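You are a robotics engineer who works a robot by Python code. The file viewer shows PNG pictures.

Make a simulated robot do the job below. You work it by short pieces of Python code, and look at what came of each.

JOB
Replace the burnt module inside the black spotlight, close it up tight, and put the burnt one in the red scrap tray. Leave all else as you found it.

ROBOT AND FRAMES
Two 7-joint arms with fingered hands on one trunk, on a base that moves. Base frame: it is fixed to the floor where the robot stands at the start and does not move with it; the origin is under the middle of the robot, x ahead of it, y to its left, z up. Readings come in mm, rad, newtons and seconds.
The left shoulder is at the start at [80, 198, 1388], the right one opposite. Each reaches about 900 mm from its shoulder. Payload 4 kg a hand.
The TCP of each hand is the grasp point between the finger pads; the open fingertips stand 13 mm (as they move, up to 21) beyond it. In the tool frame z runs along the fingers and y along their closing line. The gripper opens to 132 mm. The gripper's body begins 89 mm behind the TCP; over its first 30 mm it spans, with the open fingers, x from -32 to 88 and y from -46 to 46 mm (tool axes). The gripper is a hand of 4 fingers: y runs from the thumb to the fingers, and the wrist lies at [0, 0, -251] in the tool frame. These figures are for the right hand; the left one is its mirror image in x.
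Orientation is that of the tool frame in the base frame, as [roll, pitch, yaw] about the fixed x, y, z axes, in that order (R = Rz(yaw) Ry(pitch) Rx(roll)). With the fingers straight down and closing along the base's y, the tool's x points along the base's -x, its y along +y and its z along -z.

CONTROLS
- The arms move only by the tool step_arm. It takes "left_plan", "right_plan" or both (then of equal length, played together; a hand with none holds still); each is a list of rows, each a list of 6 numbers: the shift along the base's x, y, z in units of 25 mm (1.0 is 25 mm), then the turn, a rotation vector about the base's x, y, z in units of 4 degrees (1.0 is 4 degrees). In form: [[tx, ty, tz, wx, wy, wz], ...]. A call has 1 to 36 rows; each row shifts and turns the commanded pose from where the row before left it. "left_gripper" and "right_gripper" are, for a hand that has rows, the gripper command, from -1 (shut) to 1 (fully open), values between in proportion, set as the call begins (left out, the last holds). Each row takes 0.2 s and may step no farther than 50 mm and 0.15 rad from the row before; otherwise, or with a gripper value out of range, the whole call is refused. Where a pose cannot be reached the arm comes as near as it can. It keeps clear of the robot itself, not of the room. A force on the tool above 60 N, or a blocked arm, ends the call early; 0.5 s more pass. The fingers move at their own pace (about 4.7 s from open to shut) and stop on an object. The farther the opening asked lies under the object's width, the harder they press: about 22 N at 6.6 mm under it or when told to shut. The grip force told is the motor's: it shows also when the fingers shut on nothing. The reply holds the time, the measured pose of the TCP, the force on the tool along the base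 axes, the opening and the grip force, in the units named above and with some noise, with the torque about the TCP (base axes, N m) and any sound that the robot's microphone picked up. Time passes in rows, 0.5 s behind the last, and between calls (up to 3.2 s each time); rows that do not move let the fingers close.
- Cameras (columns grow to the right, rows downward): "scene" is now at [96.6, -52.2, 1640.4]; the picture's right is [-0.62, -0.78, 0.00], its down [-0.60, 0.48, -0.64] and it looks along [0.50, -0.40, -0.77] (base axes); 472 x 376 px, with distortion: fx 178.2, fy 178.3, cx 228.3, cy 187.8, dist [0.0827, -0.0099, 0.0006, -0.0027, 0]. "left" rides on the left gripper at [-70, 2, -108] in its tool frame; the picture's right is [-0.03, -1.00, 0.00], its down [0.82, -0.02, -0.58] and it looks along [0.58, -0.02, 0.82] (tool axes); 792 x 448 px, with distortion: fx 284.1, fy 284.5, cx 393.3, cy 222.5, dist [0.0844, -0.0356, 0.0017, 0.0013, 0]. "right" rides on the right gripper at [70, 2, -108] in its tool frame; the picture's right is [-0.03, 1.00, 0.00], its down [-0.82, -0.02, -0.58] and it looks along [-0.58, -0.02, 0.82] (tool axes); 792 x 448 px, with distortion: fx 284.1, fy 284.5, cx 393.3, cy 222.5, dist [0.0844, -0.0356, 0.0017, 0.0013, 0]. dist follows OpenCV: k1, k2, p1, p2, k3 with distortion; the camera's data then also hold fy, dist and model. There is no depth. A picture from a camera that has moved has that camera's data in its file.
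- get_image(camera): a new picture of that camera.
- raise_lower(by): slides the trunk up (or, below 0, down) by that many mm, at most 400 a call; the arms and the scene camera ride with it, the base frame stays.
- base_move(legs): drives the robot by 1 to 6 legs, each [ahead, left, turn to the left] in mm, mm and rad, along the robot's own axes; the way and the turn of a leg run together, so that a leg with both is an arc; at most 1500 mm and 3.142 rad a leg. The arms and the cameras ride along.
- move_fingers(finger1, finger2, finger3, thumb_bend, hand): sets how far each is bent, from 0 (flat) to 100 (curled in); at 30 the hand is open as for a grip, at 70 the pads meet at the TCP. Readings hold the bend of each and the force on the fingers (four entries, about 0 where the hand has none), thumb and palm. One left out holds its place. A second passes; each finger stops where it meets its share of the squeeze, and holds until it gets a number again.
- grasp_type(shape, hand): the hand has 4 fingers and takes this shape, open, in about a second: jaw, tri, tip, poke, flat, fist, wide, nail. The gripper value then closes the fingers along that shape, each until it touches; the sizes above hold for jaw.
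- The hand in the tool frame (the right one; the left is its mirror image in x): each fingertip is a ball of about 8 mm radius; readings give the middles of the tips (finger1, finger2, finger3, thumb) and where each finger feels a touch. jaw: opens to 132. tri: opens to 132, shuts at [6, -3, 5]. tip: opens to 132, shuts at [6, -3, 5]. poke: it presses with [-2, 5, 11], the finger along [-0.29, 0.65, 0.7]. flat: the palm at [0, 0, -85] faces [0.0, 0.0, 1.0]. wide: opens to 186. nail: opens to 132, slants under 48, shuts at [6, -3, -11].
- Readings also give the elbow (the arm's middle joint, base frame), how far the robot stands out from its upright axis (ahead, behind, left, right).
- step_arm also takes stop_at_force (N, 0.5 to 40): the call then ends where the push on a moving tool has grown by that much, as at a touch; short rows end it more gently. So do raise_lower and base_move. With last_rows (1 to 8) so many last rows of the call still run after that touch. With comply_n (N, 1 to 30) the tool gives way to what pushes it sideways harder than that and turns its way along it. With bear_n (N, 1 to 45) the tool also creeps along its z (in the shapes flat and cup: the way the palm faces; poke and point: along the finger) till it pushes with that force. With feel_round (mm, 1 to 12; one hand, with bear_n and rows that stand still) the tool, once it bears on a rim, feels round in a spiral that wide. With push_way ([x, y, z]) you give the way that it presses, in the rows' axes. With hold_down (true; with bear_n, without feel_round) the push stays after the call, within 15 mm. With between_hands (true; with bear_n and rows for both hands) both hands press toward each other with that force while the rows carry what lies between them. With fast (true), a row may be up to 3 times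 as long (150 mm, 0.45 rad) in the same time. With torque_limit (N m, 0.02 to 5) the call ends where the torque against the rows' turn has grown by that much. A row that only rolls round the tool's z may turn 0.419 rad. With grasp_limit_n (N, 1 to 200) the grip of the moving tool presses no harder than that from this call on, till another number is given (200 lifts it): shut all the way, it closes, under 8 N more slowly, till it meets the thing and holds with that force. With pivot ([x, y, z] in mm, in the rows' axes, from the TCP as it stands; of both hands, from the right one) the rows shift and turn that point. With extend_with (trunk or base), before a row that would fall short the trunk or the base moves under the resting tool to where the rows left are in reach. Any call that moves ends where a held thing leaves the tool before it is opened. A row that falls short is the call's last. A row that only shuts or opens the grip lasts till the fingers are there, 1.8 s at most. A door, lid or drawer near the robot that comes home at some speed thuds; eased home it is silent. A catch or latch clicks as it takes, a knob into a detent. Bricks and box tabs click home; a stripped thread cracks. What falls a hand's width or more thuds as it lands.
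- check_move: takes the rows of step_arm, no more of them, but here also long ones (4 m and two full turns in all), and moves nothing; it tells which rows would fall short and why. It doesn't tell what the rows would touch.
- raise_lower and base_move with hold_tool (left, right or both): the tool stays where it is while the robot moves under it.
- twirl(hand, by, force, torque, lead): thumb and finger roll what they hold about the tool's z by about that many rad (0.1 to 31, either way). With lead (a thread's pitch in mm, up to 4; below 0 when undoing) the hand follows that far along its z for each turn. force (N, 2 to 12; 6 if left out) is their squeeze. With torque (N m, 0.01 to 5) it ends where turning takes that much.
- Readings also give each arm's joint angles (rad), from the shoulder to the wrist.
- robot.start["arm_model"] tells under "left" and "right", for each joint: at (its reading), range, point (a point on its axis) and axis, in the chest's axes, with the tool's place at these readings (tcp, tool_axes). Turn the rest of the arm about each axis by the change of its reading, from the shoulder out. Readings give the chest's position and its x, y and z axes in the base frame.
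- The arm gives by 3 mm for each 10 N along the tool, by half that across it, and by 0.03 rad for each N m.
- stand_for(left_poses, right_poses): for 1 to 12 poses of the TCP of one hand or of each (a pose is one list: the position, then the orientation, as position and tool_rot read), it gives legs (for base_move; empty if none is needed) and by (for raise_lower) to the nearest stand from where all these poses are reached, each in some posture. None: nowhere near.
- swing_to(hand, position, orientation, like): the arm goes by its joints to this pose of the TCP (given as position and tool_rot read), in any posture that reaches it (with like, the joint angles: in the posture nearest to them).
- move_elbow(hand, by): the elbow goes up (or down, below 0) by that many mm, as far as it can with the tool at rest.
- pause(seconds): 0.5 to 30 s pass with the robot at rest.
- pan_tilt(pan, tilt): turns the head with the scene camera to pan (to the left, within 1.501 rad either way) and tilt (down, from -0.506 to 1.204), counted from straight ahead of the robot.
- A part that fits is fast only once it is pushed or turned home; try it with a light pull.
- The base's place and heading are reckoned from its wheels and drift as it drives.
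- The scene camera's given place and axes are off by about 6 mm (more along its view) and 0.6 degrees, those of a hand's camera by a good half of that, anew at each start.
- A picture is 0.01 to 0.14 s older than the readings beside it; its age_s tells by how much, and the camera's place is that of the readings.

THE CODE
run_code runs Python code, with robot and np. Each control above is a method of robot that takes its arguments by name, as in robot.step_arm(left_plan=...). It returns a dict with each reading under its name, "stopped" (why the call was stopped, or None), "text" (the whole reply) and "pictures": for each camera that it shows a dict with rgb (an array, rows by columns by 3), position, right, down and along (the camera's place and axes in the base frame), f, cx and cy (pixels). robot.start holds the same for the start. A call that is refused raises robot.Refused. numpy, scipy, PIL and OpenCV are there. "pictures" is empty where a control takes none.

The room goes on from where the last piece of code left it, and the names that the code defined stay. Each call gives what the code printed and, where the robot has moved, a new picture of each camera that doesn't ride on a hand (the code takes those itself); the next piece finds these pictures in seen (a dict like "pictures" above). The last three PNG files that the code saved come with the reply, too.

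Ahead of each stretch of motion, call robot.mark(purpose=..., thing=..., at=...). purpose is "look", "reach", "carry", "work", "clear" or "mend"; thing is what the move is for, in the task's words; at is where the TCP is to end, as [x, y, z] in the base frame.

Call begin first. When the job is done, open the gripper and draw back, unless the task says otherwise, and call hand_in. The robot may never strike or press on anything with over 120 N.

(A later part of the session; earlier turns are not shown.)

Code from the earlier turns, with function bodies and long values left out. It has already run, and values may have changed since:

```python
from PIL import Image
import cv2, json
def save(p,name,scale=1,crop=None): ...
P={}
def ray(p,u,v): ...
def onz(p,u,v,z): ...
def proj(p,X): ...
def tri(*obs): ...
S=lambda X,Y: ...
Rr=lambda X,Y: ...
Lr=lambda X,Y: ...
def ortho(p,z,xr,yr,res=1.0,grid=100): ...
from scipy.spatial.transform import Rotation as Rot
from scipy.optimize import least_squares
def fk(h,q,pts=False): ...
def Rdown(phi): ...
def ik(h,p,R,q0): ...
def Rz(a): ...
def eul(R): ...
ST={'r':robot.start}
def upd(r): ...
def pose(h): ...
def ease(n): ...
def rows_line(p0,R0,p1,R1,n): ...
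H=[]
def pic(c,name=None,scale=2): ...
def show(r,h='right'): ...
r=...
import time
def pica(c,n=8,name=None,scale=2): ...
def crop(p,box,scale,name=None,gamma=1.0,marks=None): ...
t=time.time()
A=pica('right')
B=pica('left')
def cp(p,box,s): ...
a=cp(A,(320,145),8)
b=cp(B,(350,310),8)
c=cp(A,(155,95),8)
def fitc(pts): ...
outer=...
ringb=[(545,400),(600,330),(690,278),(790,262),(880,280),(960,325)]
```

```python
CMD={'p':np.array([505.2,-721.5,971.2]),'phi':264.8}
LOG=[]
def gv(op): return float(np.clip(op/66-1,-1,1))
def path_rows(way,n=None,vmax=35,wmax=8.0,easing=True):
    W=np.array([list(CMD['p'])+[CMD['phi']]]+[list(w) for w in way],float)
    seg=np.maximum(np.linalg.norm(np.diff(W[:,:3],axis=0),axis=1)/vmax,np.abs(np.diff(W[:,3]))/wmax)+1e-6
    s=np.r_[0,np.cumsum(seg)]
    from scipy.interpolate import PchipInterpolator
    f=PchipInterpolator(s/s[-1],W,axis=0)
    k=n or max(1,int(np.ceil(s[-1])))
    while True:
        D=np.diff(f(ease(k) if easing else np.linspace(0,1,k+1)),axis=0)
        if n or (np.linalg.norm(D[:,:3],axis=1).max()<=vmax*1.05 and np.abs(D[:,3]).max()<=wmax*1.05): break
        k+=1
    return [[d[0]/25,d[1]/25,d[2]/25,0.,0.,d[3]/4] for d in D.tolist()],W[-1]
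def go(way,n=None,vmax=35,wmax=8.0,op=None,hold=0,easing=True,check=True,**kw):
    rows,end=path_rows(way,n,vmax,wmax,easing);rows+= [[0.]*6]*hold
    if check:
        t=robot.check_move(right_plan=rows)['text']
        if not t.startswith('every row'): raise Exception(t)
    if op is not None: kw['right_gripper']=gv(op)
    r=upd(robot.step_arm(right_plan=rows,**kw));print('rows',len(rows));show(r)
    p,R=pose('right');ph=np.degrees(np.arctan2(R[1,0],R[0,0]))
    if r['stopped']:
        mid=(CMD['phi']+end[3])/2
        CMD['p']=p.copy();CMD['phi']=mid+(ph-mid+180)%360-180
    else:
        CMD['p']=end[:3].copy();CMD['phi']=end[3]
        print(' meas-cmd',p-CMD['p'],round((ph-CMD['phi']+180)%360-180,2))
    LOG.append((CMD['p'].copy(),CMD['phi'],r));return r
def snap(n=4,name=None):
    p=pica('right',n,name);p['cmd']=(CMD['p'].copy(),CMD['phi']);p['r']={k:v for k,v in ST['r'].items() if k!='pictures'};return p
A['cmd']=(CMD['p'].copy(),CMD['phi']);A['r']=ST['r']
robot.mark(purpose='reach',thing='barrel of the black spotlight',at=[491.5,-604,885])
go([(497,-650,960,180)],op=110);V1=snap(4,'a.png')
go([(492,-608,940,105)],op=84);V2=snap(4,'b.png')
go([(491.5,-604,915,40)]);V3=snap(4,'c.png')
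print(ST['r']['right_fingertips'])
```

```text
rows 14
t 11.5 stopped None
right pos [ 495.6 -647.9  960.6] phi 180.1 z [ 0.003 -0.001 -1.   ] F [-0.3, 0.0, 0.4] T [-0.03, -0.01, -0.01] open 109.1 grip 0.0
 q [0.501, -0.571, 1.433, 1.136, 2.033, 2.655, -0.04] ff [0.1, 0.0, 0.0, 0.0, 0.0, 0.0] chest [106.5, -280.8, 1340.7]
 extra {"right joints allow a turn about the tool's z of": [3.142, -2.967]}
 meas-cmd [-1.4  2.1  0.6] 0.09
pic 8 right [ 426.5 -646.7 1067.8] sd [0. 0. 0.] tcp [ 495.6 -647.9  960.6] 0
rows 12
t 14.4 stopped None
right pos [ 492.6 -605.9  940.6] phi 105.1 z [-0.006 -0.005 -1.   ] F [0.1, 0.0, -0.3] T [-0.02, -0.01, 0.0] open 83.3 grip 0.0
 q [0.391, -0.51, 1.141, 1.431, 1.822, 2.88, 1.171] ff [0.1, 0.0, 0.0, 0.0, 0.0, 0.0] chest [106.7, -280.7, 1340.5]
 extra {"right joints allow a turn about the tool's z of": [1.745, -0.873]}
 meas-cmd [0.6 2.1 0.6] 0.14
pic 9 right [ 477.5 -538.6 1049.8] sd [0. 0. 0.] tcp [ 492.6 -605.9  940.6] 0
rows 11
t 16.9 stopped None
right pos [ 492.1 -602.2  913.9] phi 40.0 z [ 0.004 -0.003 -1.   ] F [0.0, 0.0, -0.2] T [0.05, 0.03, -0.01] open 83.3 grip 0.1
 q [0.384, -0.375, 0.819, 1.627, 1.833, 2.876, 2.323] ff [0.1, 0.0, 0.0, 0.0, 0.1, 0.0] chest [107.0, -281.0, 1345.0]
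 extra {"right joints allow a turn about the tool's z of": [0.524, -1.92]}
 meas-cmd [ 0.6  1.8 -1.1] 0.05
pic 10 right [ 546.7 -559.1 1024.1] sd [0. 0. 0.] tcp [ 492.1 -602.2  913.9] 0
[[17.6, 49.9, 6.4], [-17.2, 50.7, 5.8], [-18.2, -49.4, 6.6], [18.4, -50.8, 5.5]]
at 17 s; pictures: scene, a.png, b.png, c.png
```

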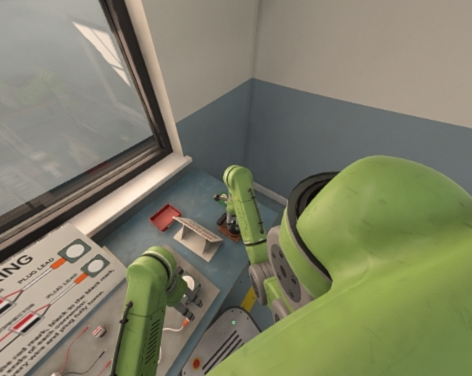

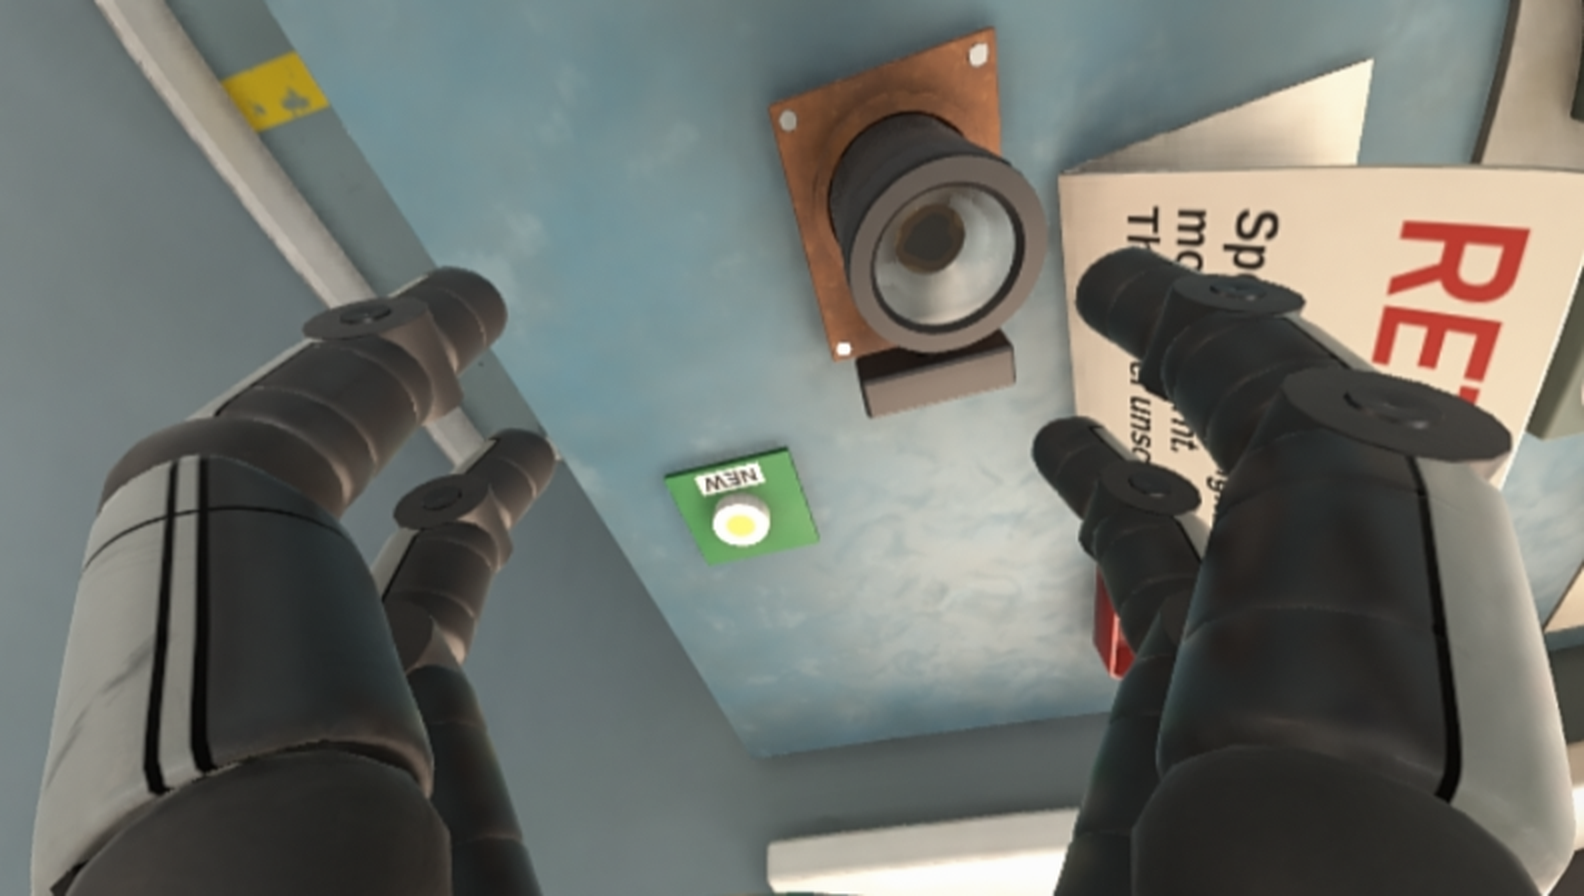

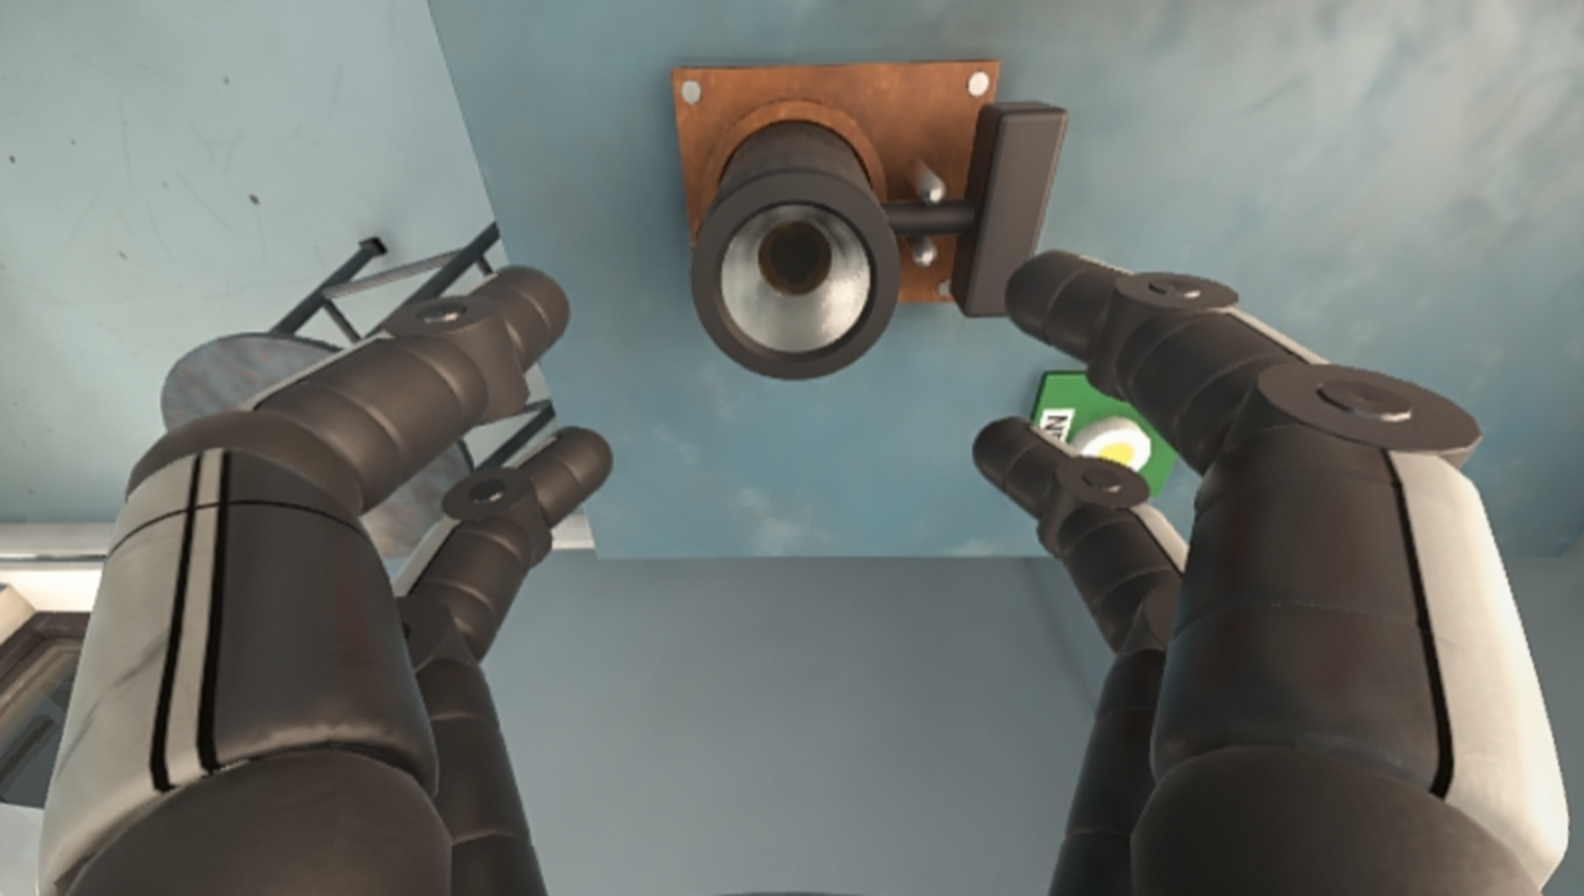

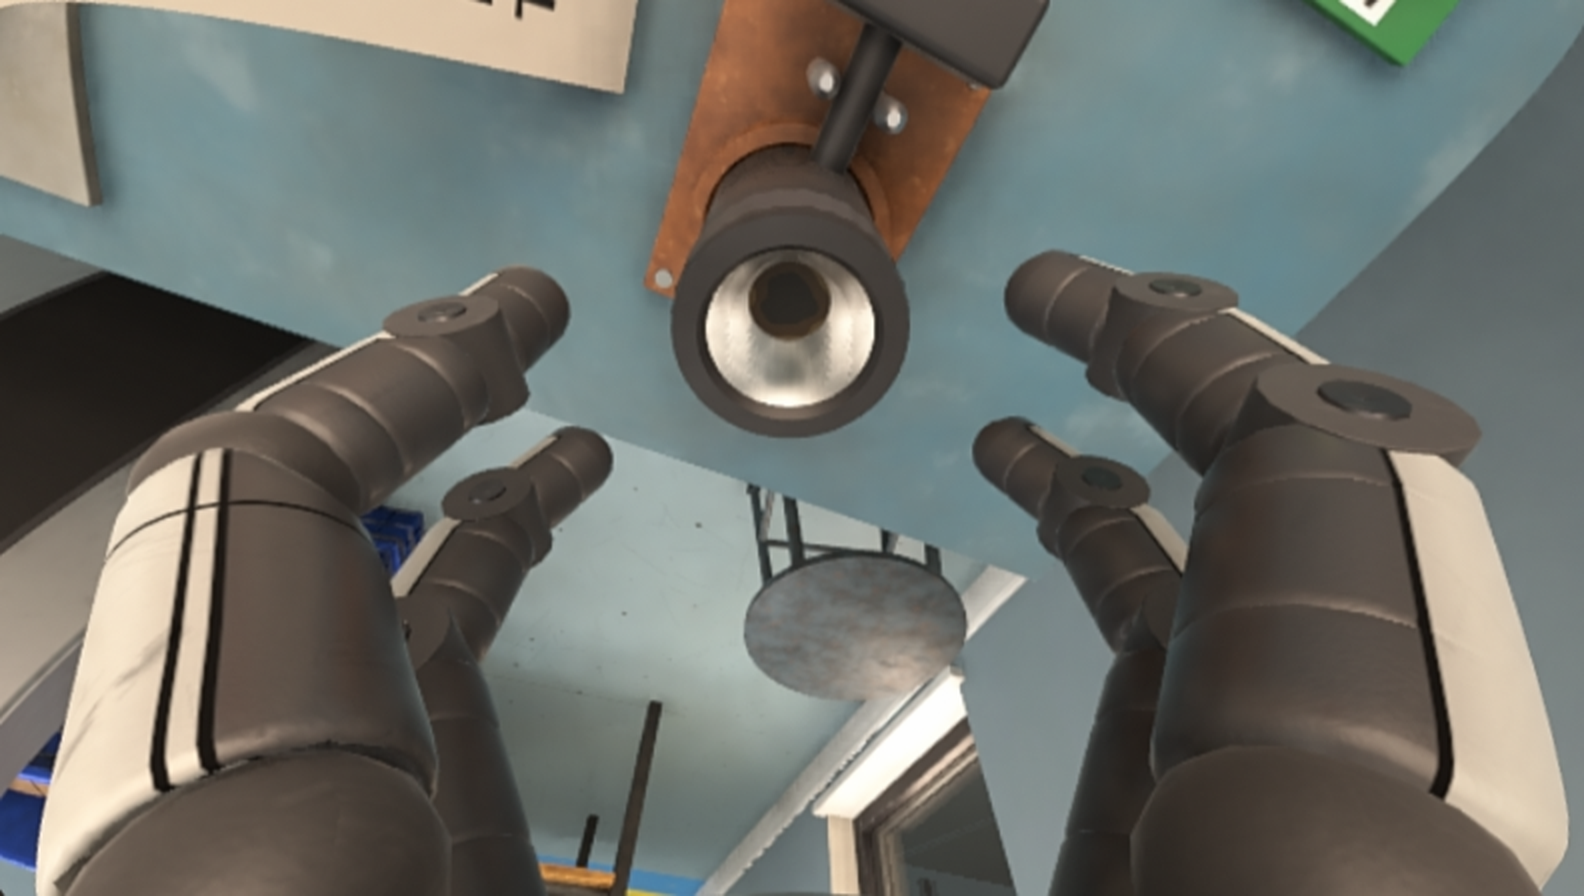

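```python
from scipy import ndimage as ndi
def img(p): return p.get('f32',p['rgb'].astype(float))
def blob(p,u,v,r=7):
    g=img(p)[...,2];u0,v0=int(round(u)),int(round(v));w=g[v0-r:v0+r+1,u0-r:u0+r+1]
    lo=np.percentile(w,20);hi=g[v0-1:v0+2,u0-1:u0+2].mean()
    m=w>(lo+hi)/2;l,_=ndi.label(m);m=ndi.binary_dilation(l==l[r,r])
    wt=np.clip((w-lo)/(hi-lo),0,1)*m;yy,xx=np.mgrid[-r:r+1,-r:r+1]
    return u0+(wt*xx).sum()/wt.sum(),v0+(wt*yy).sum()/wt.sum()
h2=lambda X,Y:(X/2-.5,Y/2-.5)
OBS={}
OBS[6]={'nl':blob(A,*a(1083,607)[1:],r=5),'nr':blob(A,*a(948,172)[1:],r=5),'fr':blob(A,*a(233,425)[1:],r=5),
        'pnr':c(622,85)[1:],'pnl':c(1022,662)[1:],'pfl':c(550,845)[1:],'pfr':c(93,326)[1:]}
OBS[8]={'nl':blob(V1,*h2(978,53)),'nr':blob(V1,*h2(788,120)),'fr':blob(V1,*h2(843,349),r=5),'pnr':h2(665,477),'pnl':h2(787,449),'pfl':h2(819,541),'pfr':h2(711,565),'card':h2(1372,59),'cb':h2(1059,175)}
OBS[9]={'nl':blob(V2,*h2(690,92)),'fl':blob(V2,*h2(979,83)),'pnl':h2(1045,373)}
OBS[10]={'nl':blob(V3,*h2(663,278)),'pnr':h2(1404,65),'cb':h2(623,94)}
print(OBS)
tiles=[]
for k,o in OBS.items():
    for n,(u,v) in o.items():
        M=np.array([[1/12,0,u-8],[0,1/12,v-8]]);t=cv2.warpAffine(H[k]['rgb'],M,(193,193),flags=cv2.INTER_CUBIC|cv2.WARP_INVERSE_MAP)
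        cv2.circle(t,(96,96),2,(255,0,0),-1);cv2.putText(t,f'{k}{n}',(2,14),0,.5,(255,255,0));tiles.append(t)
while len(tiles)%7: tiles.append(tiles[0]*0)
Image.fromarray(np.vstack([np.hstack(tiles[i:i+7]) for i in range(0,len(tiles),7)])).save('a.png')
for k in OBS:
    p=H[k];T,R=p['tcp'];print(k,R.T@(p['position']-T),(R.T@np.array([p['right'],p['down'],p['along']]).T).T.ravel())
```

```text
{6: {'nl': (np.float64(455.279716840194), np.float64(220.57713116826403)), 'nr': (np.float64(438.08804413542924), np.float64(165.9991308948005)), 'fr': (np.float64(348.64001260239445), np.float64(197.49086326402016)), 'pnr': (232.25, 105.125), 'pnl': (282.25, 177.25), 'pfl': (223.25, 200.125), 'pfr': (166.125, 135.25)}, 8: {'nl': (np.float64(488.94045602668797), np.float64(26.909187511270254)), 'nr': (np.float64(393.5607549120993), np.float64(59.832988624612206)), 'fr': (np.float64(421.4167170774046), np.float64(174.09094973830253)), 'pnr': (332.0, 238.0), 'pnl': (393.0, 224.0), 'pfl': (409.0, 270.0), 'pfr': (355.0, 282.0), 'card': (685.5, 29.0), 'cb': (529.0, 87.0)}, 9: {'nl': (np.float64(344.9761800636632), np.float64(45.266177482722036)), 'fl': (np.float64(488.8943823772684), np.float64(41.411354954861544)), 'pnl': (522.0, 186.0)}, 10: {'nl': (np.float64(331.25283237490345), np.float64(138.98947515234744)), 'pnr': (701.5, 32.0), 'cb': (311.0, 46.5)}}
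6 [  69.905    0.508 -108.21 ] [-0.022  1.     0.    -0.816 -0.018 -0.577 -0.577 -0.013  0.817]
8 [  68.776    1.246 -107.408] [-0.026  1.    -0.001 -0.817 -0.022 -0.577 -0.577 -0.014  0.817]
9 [  68.58     2.277 -109.424] [-0.026  1.    -0.001 -0.818 -0.022 -0.576 -0.575 -0.014  0.818]
10 [  69.639    2.646 -110.119] [-0.027  1.    -0.    -0.817 -0.022 -0.575 -0.575 -0.016  0.818]
at 17 s; pictures: a.png
```

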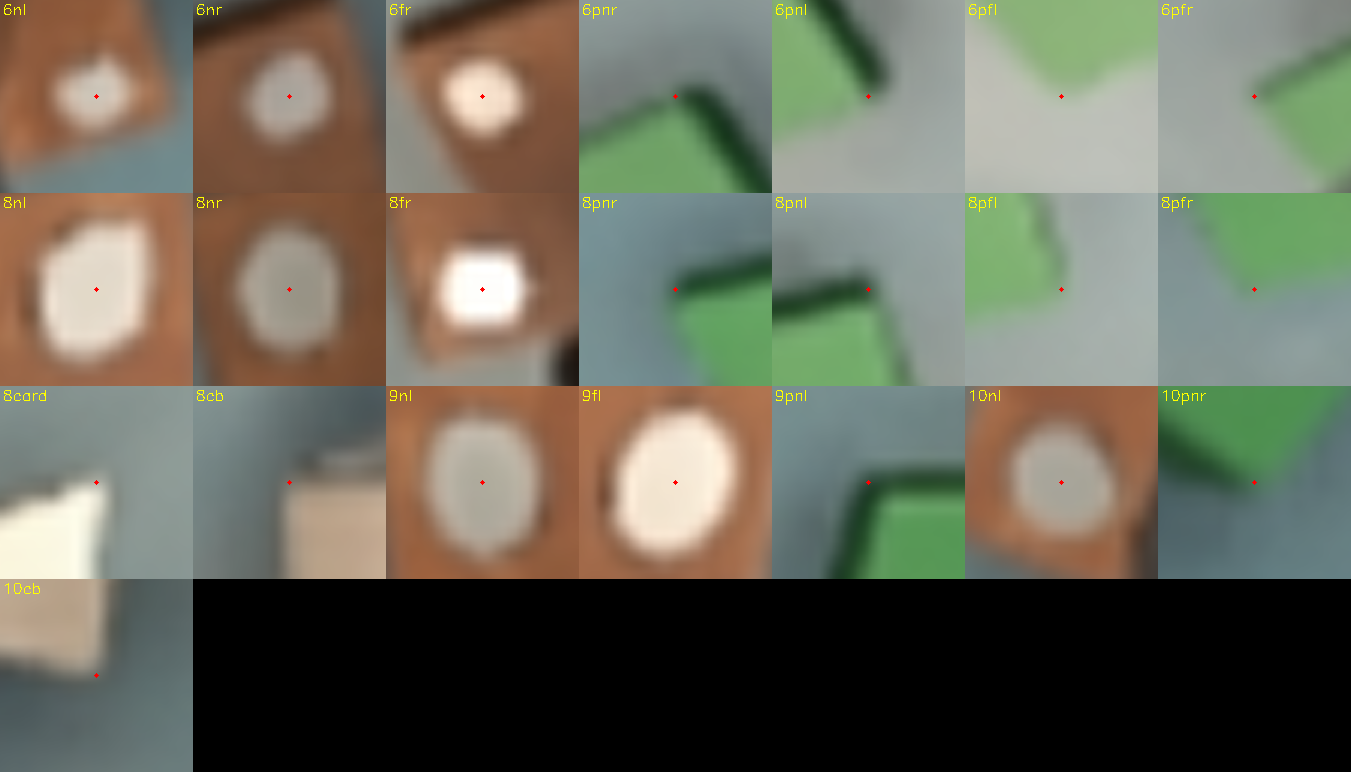

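```python
def adj(k,n,dx,dy): u,v=OBS[k][n];OBS[k][n]=(u+dx/12,v+dy/12)
adj(8,'pnr',0,14);adj(8,'pnl',3,10);adj(9,'pnl',16,12);adj(10,'pnr',3,3);adj(10,'cb',5,0);adj(8,'cb',-5,0);adj(6,'pnl',0,3)
del OBS[8]['card']
RC0=Rot.from_matrix(np.array([[-0.026,1,-0.0005],[-0.8172,-0.0215,-0.576],[-0.576,-0.0145,0.8175]]).T).as_matrix();TC0=np.array([69.7,1.9,-108.3])
def tool_from_cam(p):
    Rc=Rot.from_matrix(np.array([p['right'],p['down'],p['along']]).T).as_matrix();R=Rc@RC0.T
    return p['position']-R@TC0,R
for k in OBS:
    T,R=tool_from_cam(H[k]);print(k,T-H[k]['cmd'][0],T-H[k]['tcp'][0],R[:,2],np.degrees(np.arctan2(R[1,0],R[0,0]))%360)
def edges(p,uv,nrm,w=3,th=10):
    I=img(p);out=[];s=np.arange(-w-1,w+1.01,.25)
    for (u,v),n in zip(uv,nrm):
        pr=np.stack([ndi.map_coordinates(I[...,c],[v+s*n[1],u+s*n[0]],order=1,mode='nearest') for c in range(3)],1)
        g=np.linalg.norm(ndi.gaussian_filter1d(pr,2.5,axis=0,order=1),axis=1)*4
        i=4+np.argmax(g[4:-4])
        if g[i]<th or i in(4,len(g)-5): continue
        d=.5*(g[i-1]-g[i+1])/(g[i-1]-2*g[i]+g[i+1]);t=s[i]+d*.25
        out.append((u+t*n[0],v+t*n[1]))
    return np.array(out)
def circ(c,r,z,a0=0,a1=360,n=48):
    t=np.radians(np.linspace(a0,a1,n));return np.c_[c[0]+r*np.cos(t),c[1]+r*np.sin(t),np.full(n,z)]
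def curve_edges(p,X,w=3,th=10):
    uv=proj(p,X);tg=np.gradient(uv,axis=0);tg/=np.linalg.norm(tg,axis=1)[:,None]
    return edges(p,uv,np.c_[tg[:,1],-tg[:,0]],w,th)
CE={}
for k in OBS:
    p=H[k];d=np.array([491.5,-604])-p['position'][:2];an=np.degrees(np.arctan2(d[1],d[0]))
    CE[k]=curve_edges(p,circ((491.5,-604),30,887,an-95,an+95,30),5,15)
# fingertip outlines
def tip_edges(p,c,rpx,a0,a1):
    t=np.radians(np.linspace(a0,a1,12));n=np.c_[np.cos(t),np.sin(t)];return edges(p,np.array(c)+rpx*n,n,4,15)
y=83.3/2+8.2
TE=[((18.2,-y,6.1),tip_edges(V3,h2(524,311),22.5,-105,40)),((18.2,y,6.1),tip_edges(V3,h2(1052,296),23,135,280)),((-18.2,-y,6.1),tip_edges(V3,h2(580,459),16,-100,45)),((-18.2,y,6.1),tip_edges(V3,h2(1006,450),16,135,280))]
ims=[]
for k in OBS:
    im=cv2.resize(H[k]['rgb'],None,fx=3,fy=3,interpolation=cv2.INTER_CUBIC)
    for u,v in list(CE[k])+([x for t in TE for x in t[1]] if k==10 else []): cv2.circle(im,(int((u+.5)*3),int((v+.5)*3)),2,(255,0,0),-1)
    ims.append(im[200:900,700:1700])
Image.fromarray(np.vstack([np.hstack(ims[:2]),np.hstack(ims[2:])])).save('a.png')
```

```text
6 [ 0.821 -0.04   0.219] [ 1.221 -0.14   0.019] [-0.     0.005 -1.   ] 264.9303894626866
8 [-0.378  1.49  -0.229] [ 1.022 -0.61  -0.829] [ 0.004 -0.    -1.   ] 180.09273787961374
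9 [1.294 1.208 1.675] [ 0.694 -0.892  1.075] [-0.005 -0.004 -1.   ] 105.1252516252871
10 [0.999 1.342 0.677] [ 0.399 -0.458  1.777] [ 0.004 -0.002 -1.   ] 39.987055437359324
at 17 s; pictures: a.png
```

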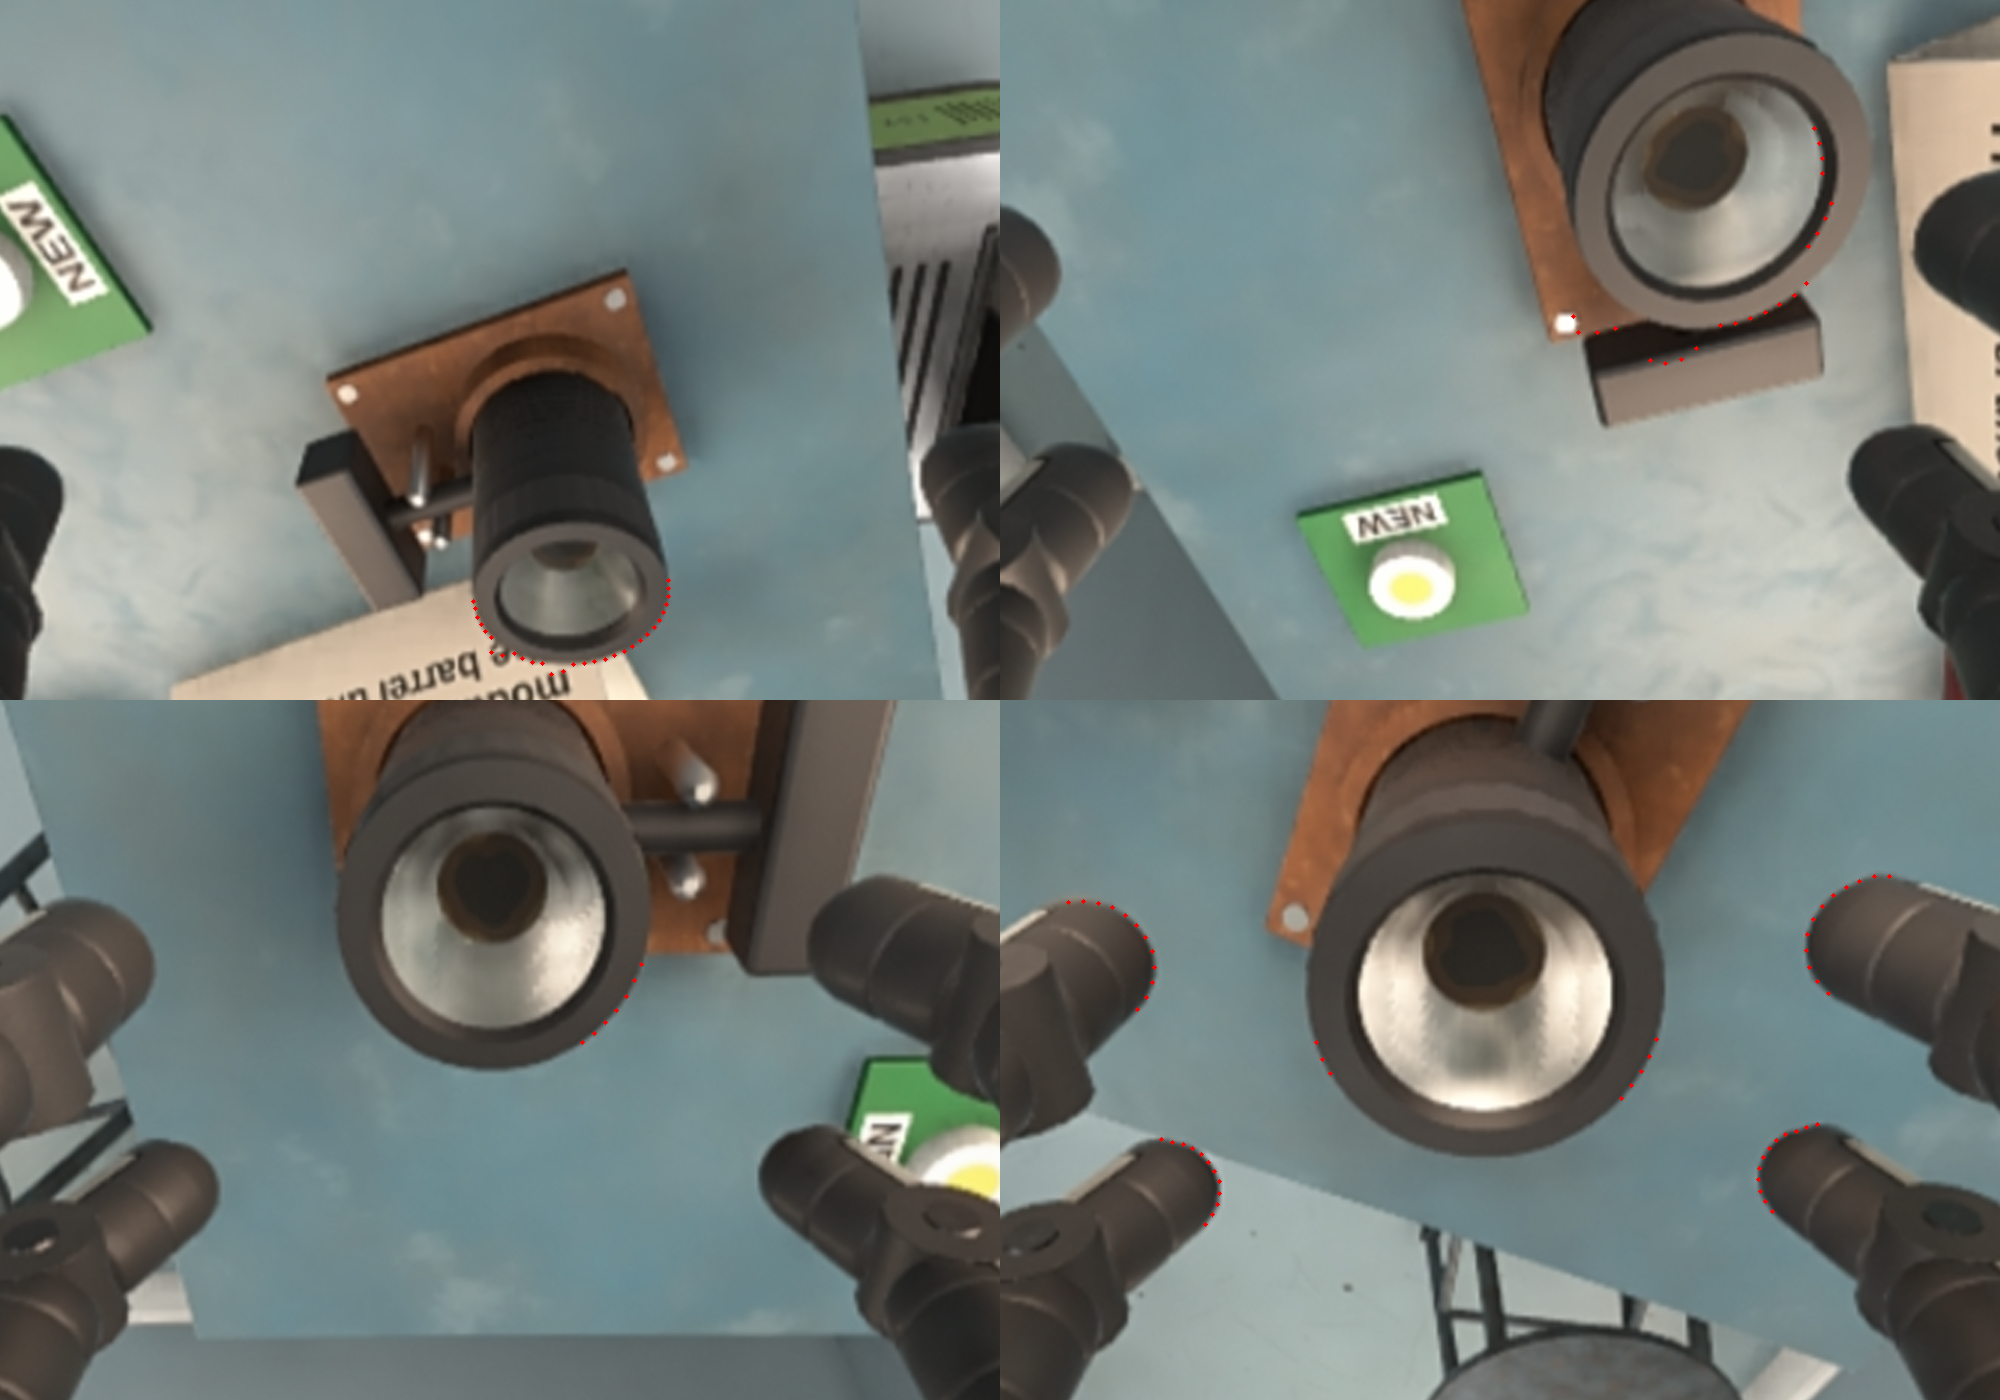

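```python
seed={8:[(1047,240),(930,352),(850,270),(960,155)],9:[(693,275),(795,380),(899,275),(795,170)],10:[(671,325),(790,438),(909,325),(790,208)]}
for k,s in seed.items():
    p=H[k];cc,rr,_=fitc([onz(p,*h2(*x),887) for x in s]);d=cc-p['position'][:2];an=np.degrees(np.arctan2(d[1],d[0]));print(k,cc,rr)
    CE[k]=curve_edges(p,circ(cc,rr,887,an-95,an+95,30),2,8)
CE[6]=curve_edges(A,circ((491.5,-604),30,887,-3,187,30),1.5,8)
print({k:len(v) for k,v in CE.items()})
KK=np.array([[A['f'],0,A['cx']],[0,A['fy'],A['cy']],[0,0,1.]])
def und(uv):
    xy=cv2.undistortPointsIter(np.array(uv,float).reshape(-1,1,2),KK,np.array(A['dist'],float),None,None,(3,100,1e-9))[:,0]
    d=np.c_[xy,np.ones(len(xy))];return d/np.linalg.norm(d,axis=1)[:,None]
names=['nl','nr','fr','fl','pnr','pnl','pfl','pfr','cb']
X0={n:next(onz(H[k],*OBS[k][n],781) for k in OBS if n in OBS[k]) for n in names}
def bundle(wt=1.0):
    ks=list(OBS);TP={k:tool_from_cam(H[k]) for k in ks}
    D={k:{n:und(uv)[0] for n,uv in OBS[k].items()} for k in ks};DC={k:und(CE[k]) for k in CE};DT=[(np.array(c),und(e)) for c,e in TE]
    def f(x,v=False):
        tc=TC0+x[:3];Rc=Rot.from_rotvec(x[3:6]/1000).as_matrix()@RC0;cir=x[6:10];rt=x[10]
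        pts=dict(zip(names,x[11:11+3*len(names)].reshape(-1,3)));dv=x[11+3*len(names):].reshape(-1,6)
        res=[x[:3]/4,x[3:6]/7];r1=[];r2=[];r3=[]
        for k,d in zip(ks,dv):
            T,R=TP[k];T=T+d[:3];R=Rot.from_rotvec(d[3:]/1000).as_matrix()@R;res+=[d[:3]/.4,d[3:]/1.5]
            o=T+R@tc;Rw=R@Rc
            for n,dd in D[k].items():
                q=Rw.T@(pts[n]-o);r1.append((q[:2]/q[2]-dd[:2]/dd[2])*284/(.25 if len(n)==2 and n!='cb' else .6))
            if k in DC:
                w=DC[k]@Rw.T;s=(cir[2]-o[2])/w[:,2];Q=o+w*s[:,None];r2.append((np.linalg.norm(Q[:,:2]-cir[:2],axis=1)-cir[3])/s*284/.6)
        for c_,dd in DT:
            w=dd@Rc.T;r3.append((np.linalg.norm(np.cross(w,c_-tc),axis=1)-rt)/.8*wt)
        res.append([(rt-8.2)/.3]);res.append((pts['nl']+pts['fr']-pts['nr']-pts['fl'])/.1)
        res.append([(pts['nl'][2]-pts[n][2])/.1 for n in('nr','fr')]);res.append([(pts['pnl'][2]-pts[n][2])/.1 for n in('pnr','pfr','pfl')])
        if v: print('rms',[np.sqrt(np.mean(np.concatenate(r)**2)).round(2) for r in(r1,r2,r3)]);print(dv);print(pts)
        return np.concatenate(res+r1+r2+r3)
    x0=np.r_[np.zeros(6),491.5,-604,885,30,8.2,np.concatenate([X0[n] for n in names]),np.zeros(6*len(ks))]
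    s=least_squares(f,x0,loss='soft_l1',f_scale=2);f(s.x,True);sd=np.sqrt(np.diag(np.linalg.inv(s.jac.T@s.jac)))
    print('he',s.x[:6],'circle',s.x[6:11],'\nsd',sd[:11]);return s.x
bundle(0.001);xs=bundle(1)
```

```text
8 [ 485.96  -598.306] 30.11
9 [ 492.738 -595.223] 30.18
10 [ 498.875 -598.7  ] 30.97
{6: 29, 8: 28, 9: 30, 10: 30}
rms [np.float64(0.32), np.float64(0.4), np.float64(0.0)]
[[-0.151  0.089 -0.004  0.044  0.489  0.039]
 [ 0.154 -0.234  0.223 -0.325 -0.112  0.132]
 [-0.026  0.17  -0.13  -0.032 -0.36  -0.097]
 [ 0.022 -0.03  -0.082  0.452  0.19   0.072]]
{'nl': array([ 447.105, -575.109,  797.55 ]), 'nr': array([ 466.417, -648.663,  797.545]), 'fr': array([ 568.785, -621.603,  797.553]), 'fl': array([ 549.464, -548.052,  797.556]), 'pnr': array([ 656.624, -728.875,  793.937]), 'pnl': array([ 636.456, -652.284,  793.936]), 'pfl': array([ 711.685, -632.193,  793.94 ]), 'pfr': array([ 732.364, -707.918,  793.935]), 'cb': array([ 491.068, -532.221,  793.368])}
he [-9.559 -1.318  0.087 -0.303 -4.249 -2.92 ] circle [ 493.342 -602.094  896.871   28.53     8.2  ] 
sd [0.839 0.592 3.991 1.211 2.174 5.254 0.35  0.369 4.146 0.245 0.3  ]
rms [np.float64(0.32), np.float64(0.4), np.float64(0.31)]
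[[-0.11   0.154 -0.014  0.201  0.586 -0.071]
 [ 0.164 -0.491  0.186 -0.607 -0.05   0.115]
 [-0.074  0.088 -0.111 -0.115 -0.373 -0.084]
 [ 0.022  0.185 -0.057  0.525 -0.004  0.117]]
{'nl': array([ 447.693, -575.056,  789.703]), 'nr': array([ 466.582, -648.467,  789.698]), 'fr': array([ 568.745, -622.002,  789.706]), 'fl': array([ 549.846, -548.595,  789.708]), 'pnr': array([ 655.759, -729.387,  786.003]), 'pnl': array([ 636.095, -652.926,  786.003]), 'pfl': array([ 711.233, -633.257,  786.007]), 'pfr': array([ 731.487, -708.873,  786.002]), 'cb': array([ 491.712, -532.557,  785.576])}
he [-9.81  -0.606  8.782 -0.092 -4.189  2.069] circle [ 493.65  -602.163  888.731   28.425    7.982] 
sd [0.385 0.297 0.689 1.179 2.081 2.792 0.258 0.279 0.719 0.157 0.197]
at 17 s; pictures: none, as the robot has not moved
```

```python
HE={'t':TC0+xs[:3],'R':Rot.from_rotvec(xs[3:6]/1000).as_matrix()@RC0}
def cal(p):
    T,R=tool_from_cam(p);q=dict(p);q['position']=T+R@HE['t'];M=R@HE['R'];q['right'],q['down'],q['along']=M.T;q['tool']=(T,R);return q
PT=dict(zip(names,xs[11:11+3*len(names)].reshape(-1,3)))
for nm,p in [('2',H[2]),('init',P['right'])]:
    q=cal(p)
    for n in ['nl','nr','fr','fl']:
        uv=proj(q,PT[n])[0]
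        try: print(nm,n,uv,np.array(blob(p,*uv,r=4))-uv)
        except Exception as e: print(e)
crop(cal(H[2]),(150,70,500,300),4,'a.png',0.7,[np.array(list(PT.values())),circ(xs[6:8],xs[9],xs[8])])
crop(cal(P['right']),(250,270,500,448),5,'b.png',0.7,[np.array(list(PT.values())),circ(xs[6:8],xs[9],xs[8])])
L1=pica('left',4);crop(L1,(300,290,520,448),6,'c.png',0.6,[np.array(list(PT.values())),circ(xs[6:8],xs[9],xs[8])])
```

```text
2 nl [449.406 199.863] [-0.303  0.151]
2 nr [433.481 149.368] [-0.531  0.209]
2 fr [354.329 178.522] [-0.596  0.048]
2 fl [377.536 223.104] [ 0.836 -0.249]
init nl [331.034 298.755] [-1.244 -0.063]
init nr [283.924 308.589] [-0.928  0.443]
init fr [313.902 347.096] [2.211 0.46 ]
init fl [355.893 339.346] [0.89  0.686]
pic 11 left [ 366.7 -208.9 1043.3] sd [0. 0. 0.] tcp [ 492.1 -602.2  913.9] 0
at 17 s; pictures: a.png, b.png, c.png
```

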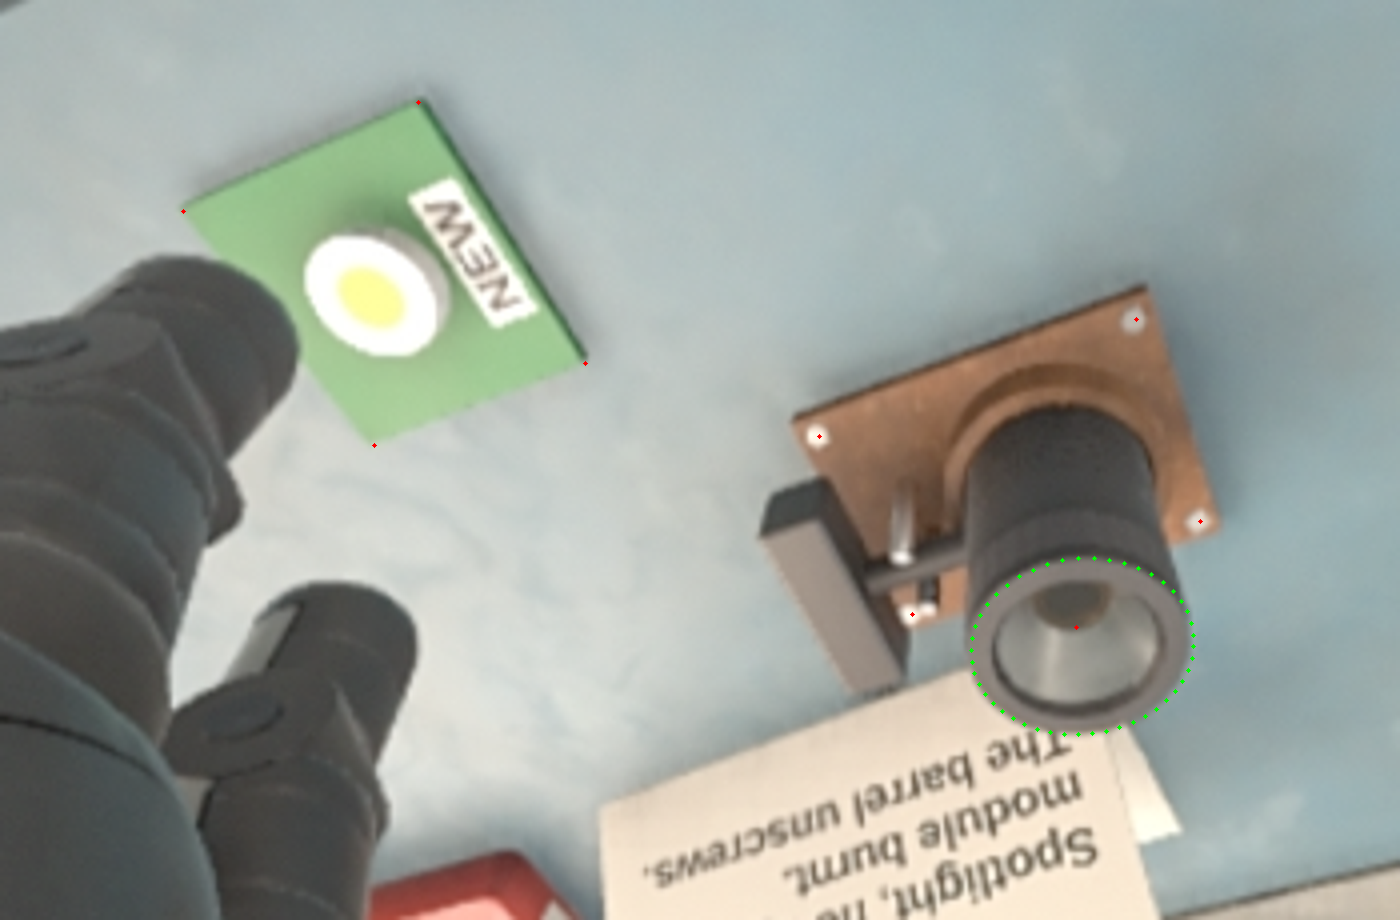

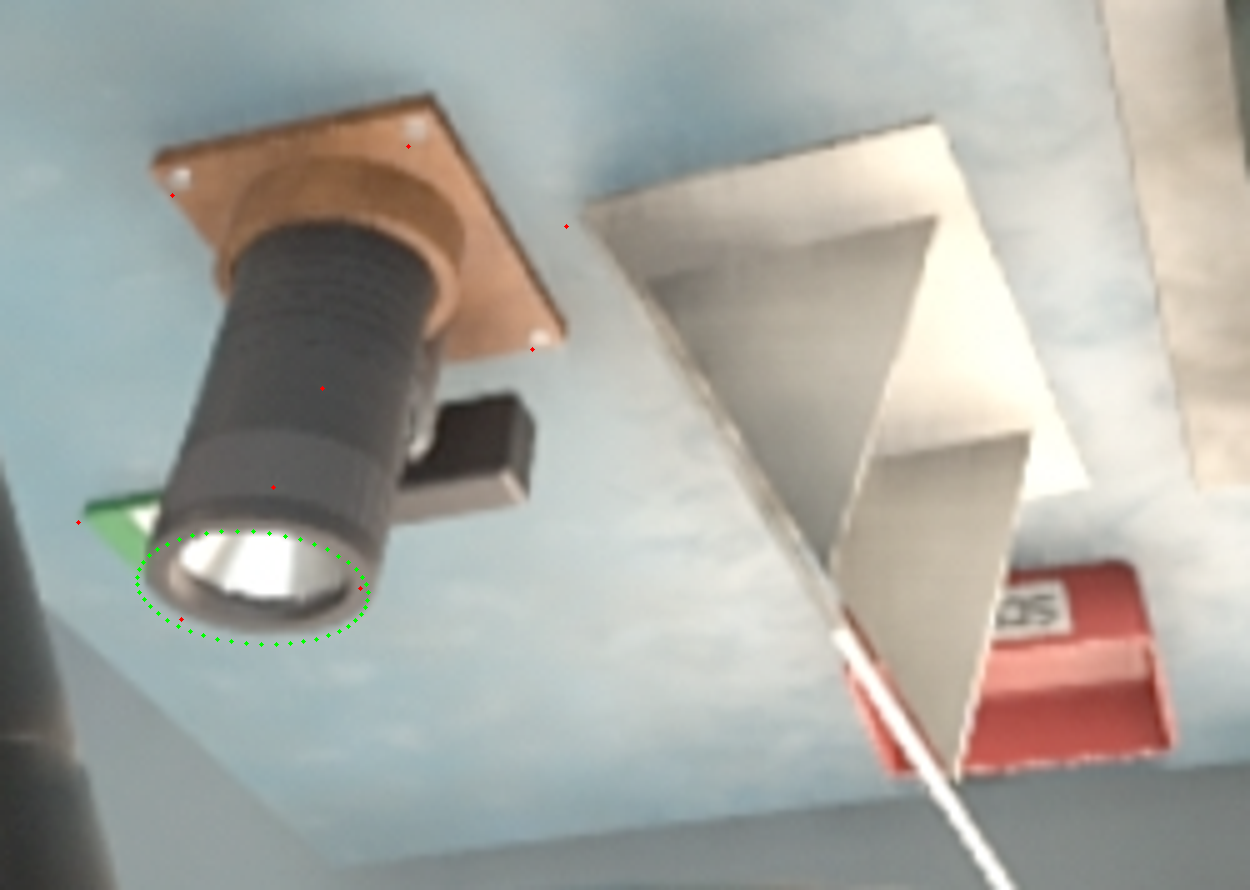

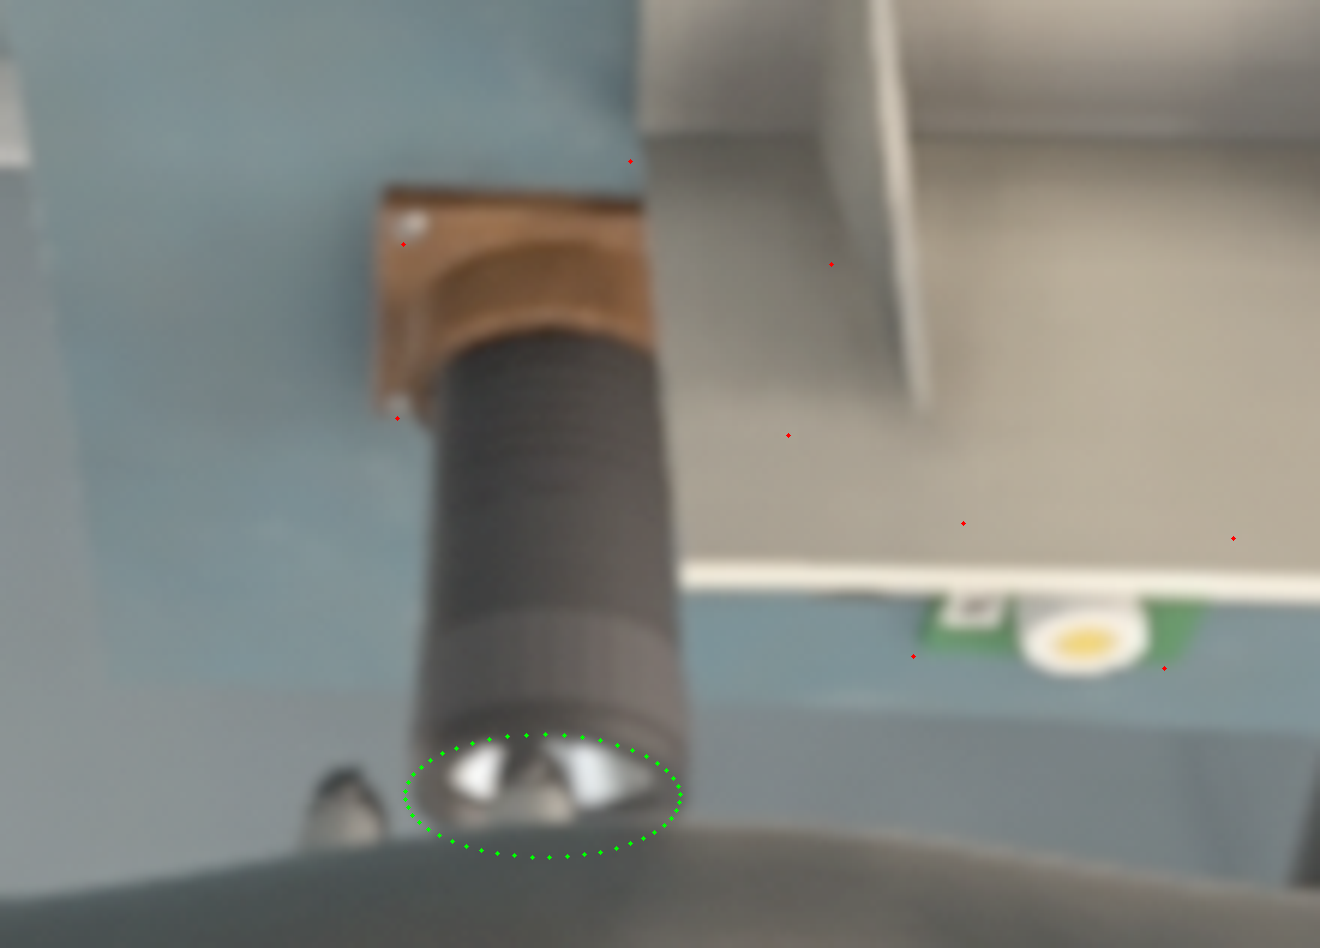

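```python
AX=xs[6:8].copy();RB=28.5
def oncyl(p,u,v,c,r):
    o,d=ray(p,u,v);oo=o[:2]-c;a_=d[:2]@d[:2];b_=oo@d[:2];s=(-b_-np.sqrt(b_*b_-a_*(oo@oo-r*r)))/a_;return o+d*s
Ac=cal(A)
for X in [(830,637),(830,738),(830,763),(810,362)]: print(oncyl(Ac,*a(*X)[1:],AX,RB))
print(oncyl(cal(V3),*h2(790,188),AX,RB))
print('block',tri((Ac,*a(100,667)[1:]),(cal(V1),*h2(870,417)),(cal(V3),*h2(1048,8))))
CMD['p']=CMD['p']+np.array([.8,1.3,.6])
rows,_=path_rows([(AX[0],AX[1],881,20)],vmax=10)
for k in (100,200,300,320,340):
    print(k,robot.check_move(right_plan=rows+[[0,0,0,0,0,5]]*(k//20))['text'].split('\n')[0])
print(ST['r']['right_elbow'])
```

```text
[ 489.969 -630.425  865.635]
[ 491.534 -630.585  883.606]
[ 491.895 -630.609  887.72 ]
[ 487.232 -629.931  802.899]
[ 516.09  -584.593  863.728]
block (array([ 582.328, -613.051,  833.858]), [0.5, 0.8, 0.5])
100 every row is in reach
200 every row is in reach
300 every row is in reach
320 every row is in reach
340 every row is in reach
[225.4, -497.2, 1054.5]
at 17 s; pictures: scene
```

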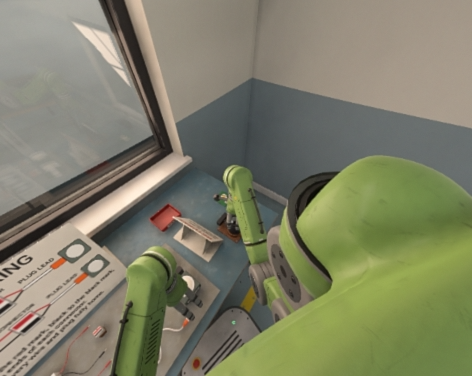

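```python
robot.mark(purpose='reach',thing='barrel of the black spotlight',at=[float(AX[0]),float(AX[1]),882])
go([(AX[0],AX[1],882,22)],vmax=10,op=64);V4=snap(4,'a.png')
q=cal(V4);print(q['tool'][0],q['tool'][1][:,2])
crop(q,(270,90,520,290),5,'b.png',0.6,[circ(AX,RB,888.7),circ(AX,RB,864.5)])
```

```text
rows 4
t 18.1 stopped None
right pos [ 493.  -603.1  881.3] phi 21.8 z [-0.002 -0.004 -1.   ] F [-0.5, -0.2, 0.0] T [-0.02, -0.01, 0.02] open 60.1 grip 0.2
 q [0.382, -0.281, 0.593, 1.702, 1.984, 2.704, 2.796] ff [0.1, 0.1, 0.0, 0.0, 0.0, 0.0] chest [106.2, -282.3, 1344.4]
 extra {"right joints allow a turn about the tool's z of": [0.349, -5.061]}
 meas-cmd [-0.65  -0.937 -0.7  ] -0.23
pic 12 right [ 558.9 -579.   989.8] sd [0. 0. 0.] tcp [ 493.  -603.1  881.3] 0
[ 493.189 -603.499  881.761] [-0.003 -0.003 -1.   ]
at 18 s; pictures: scene, a.png, b.png
```

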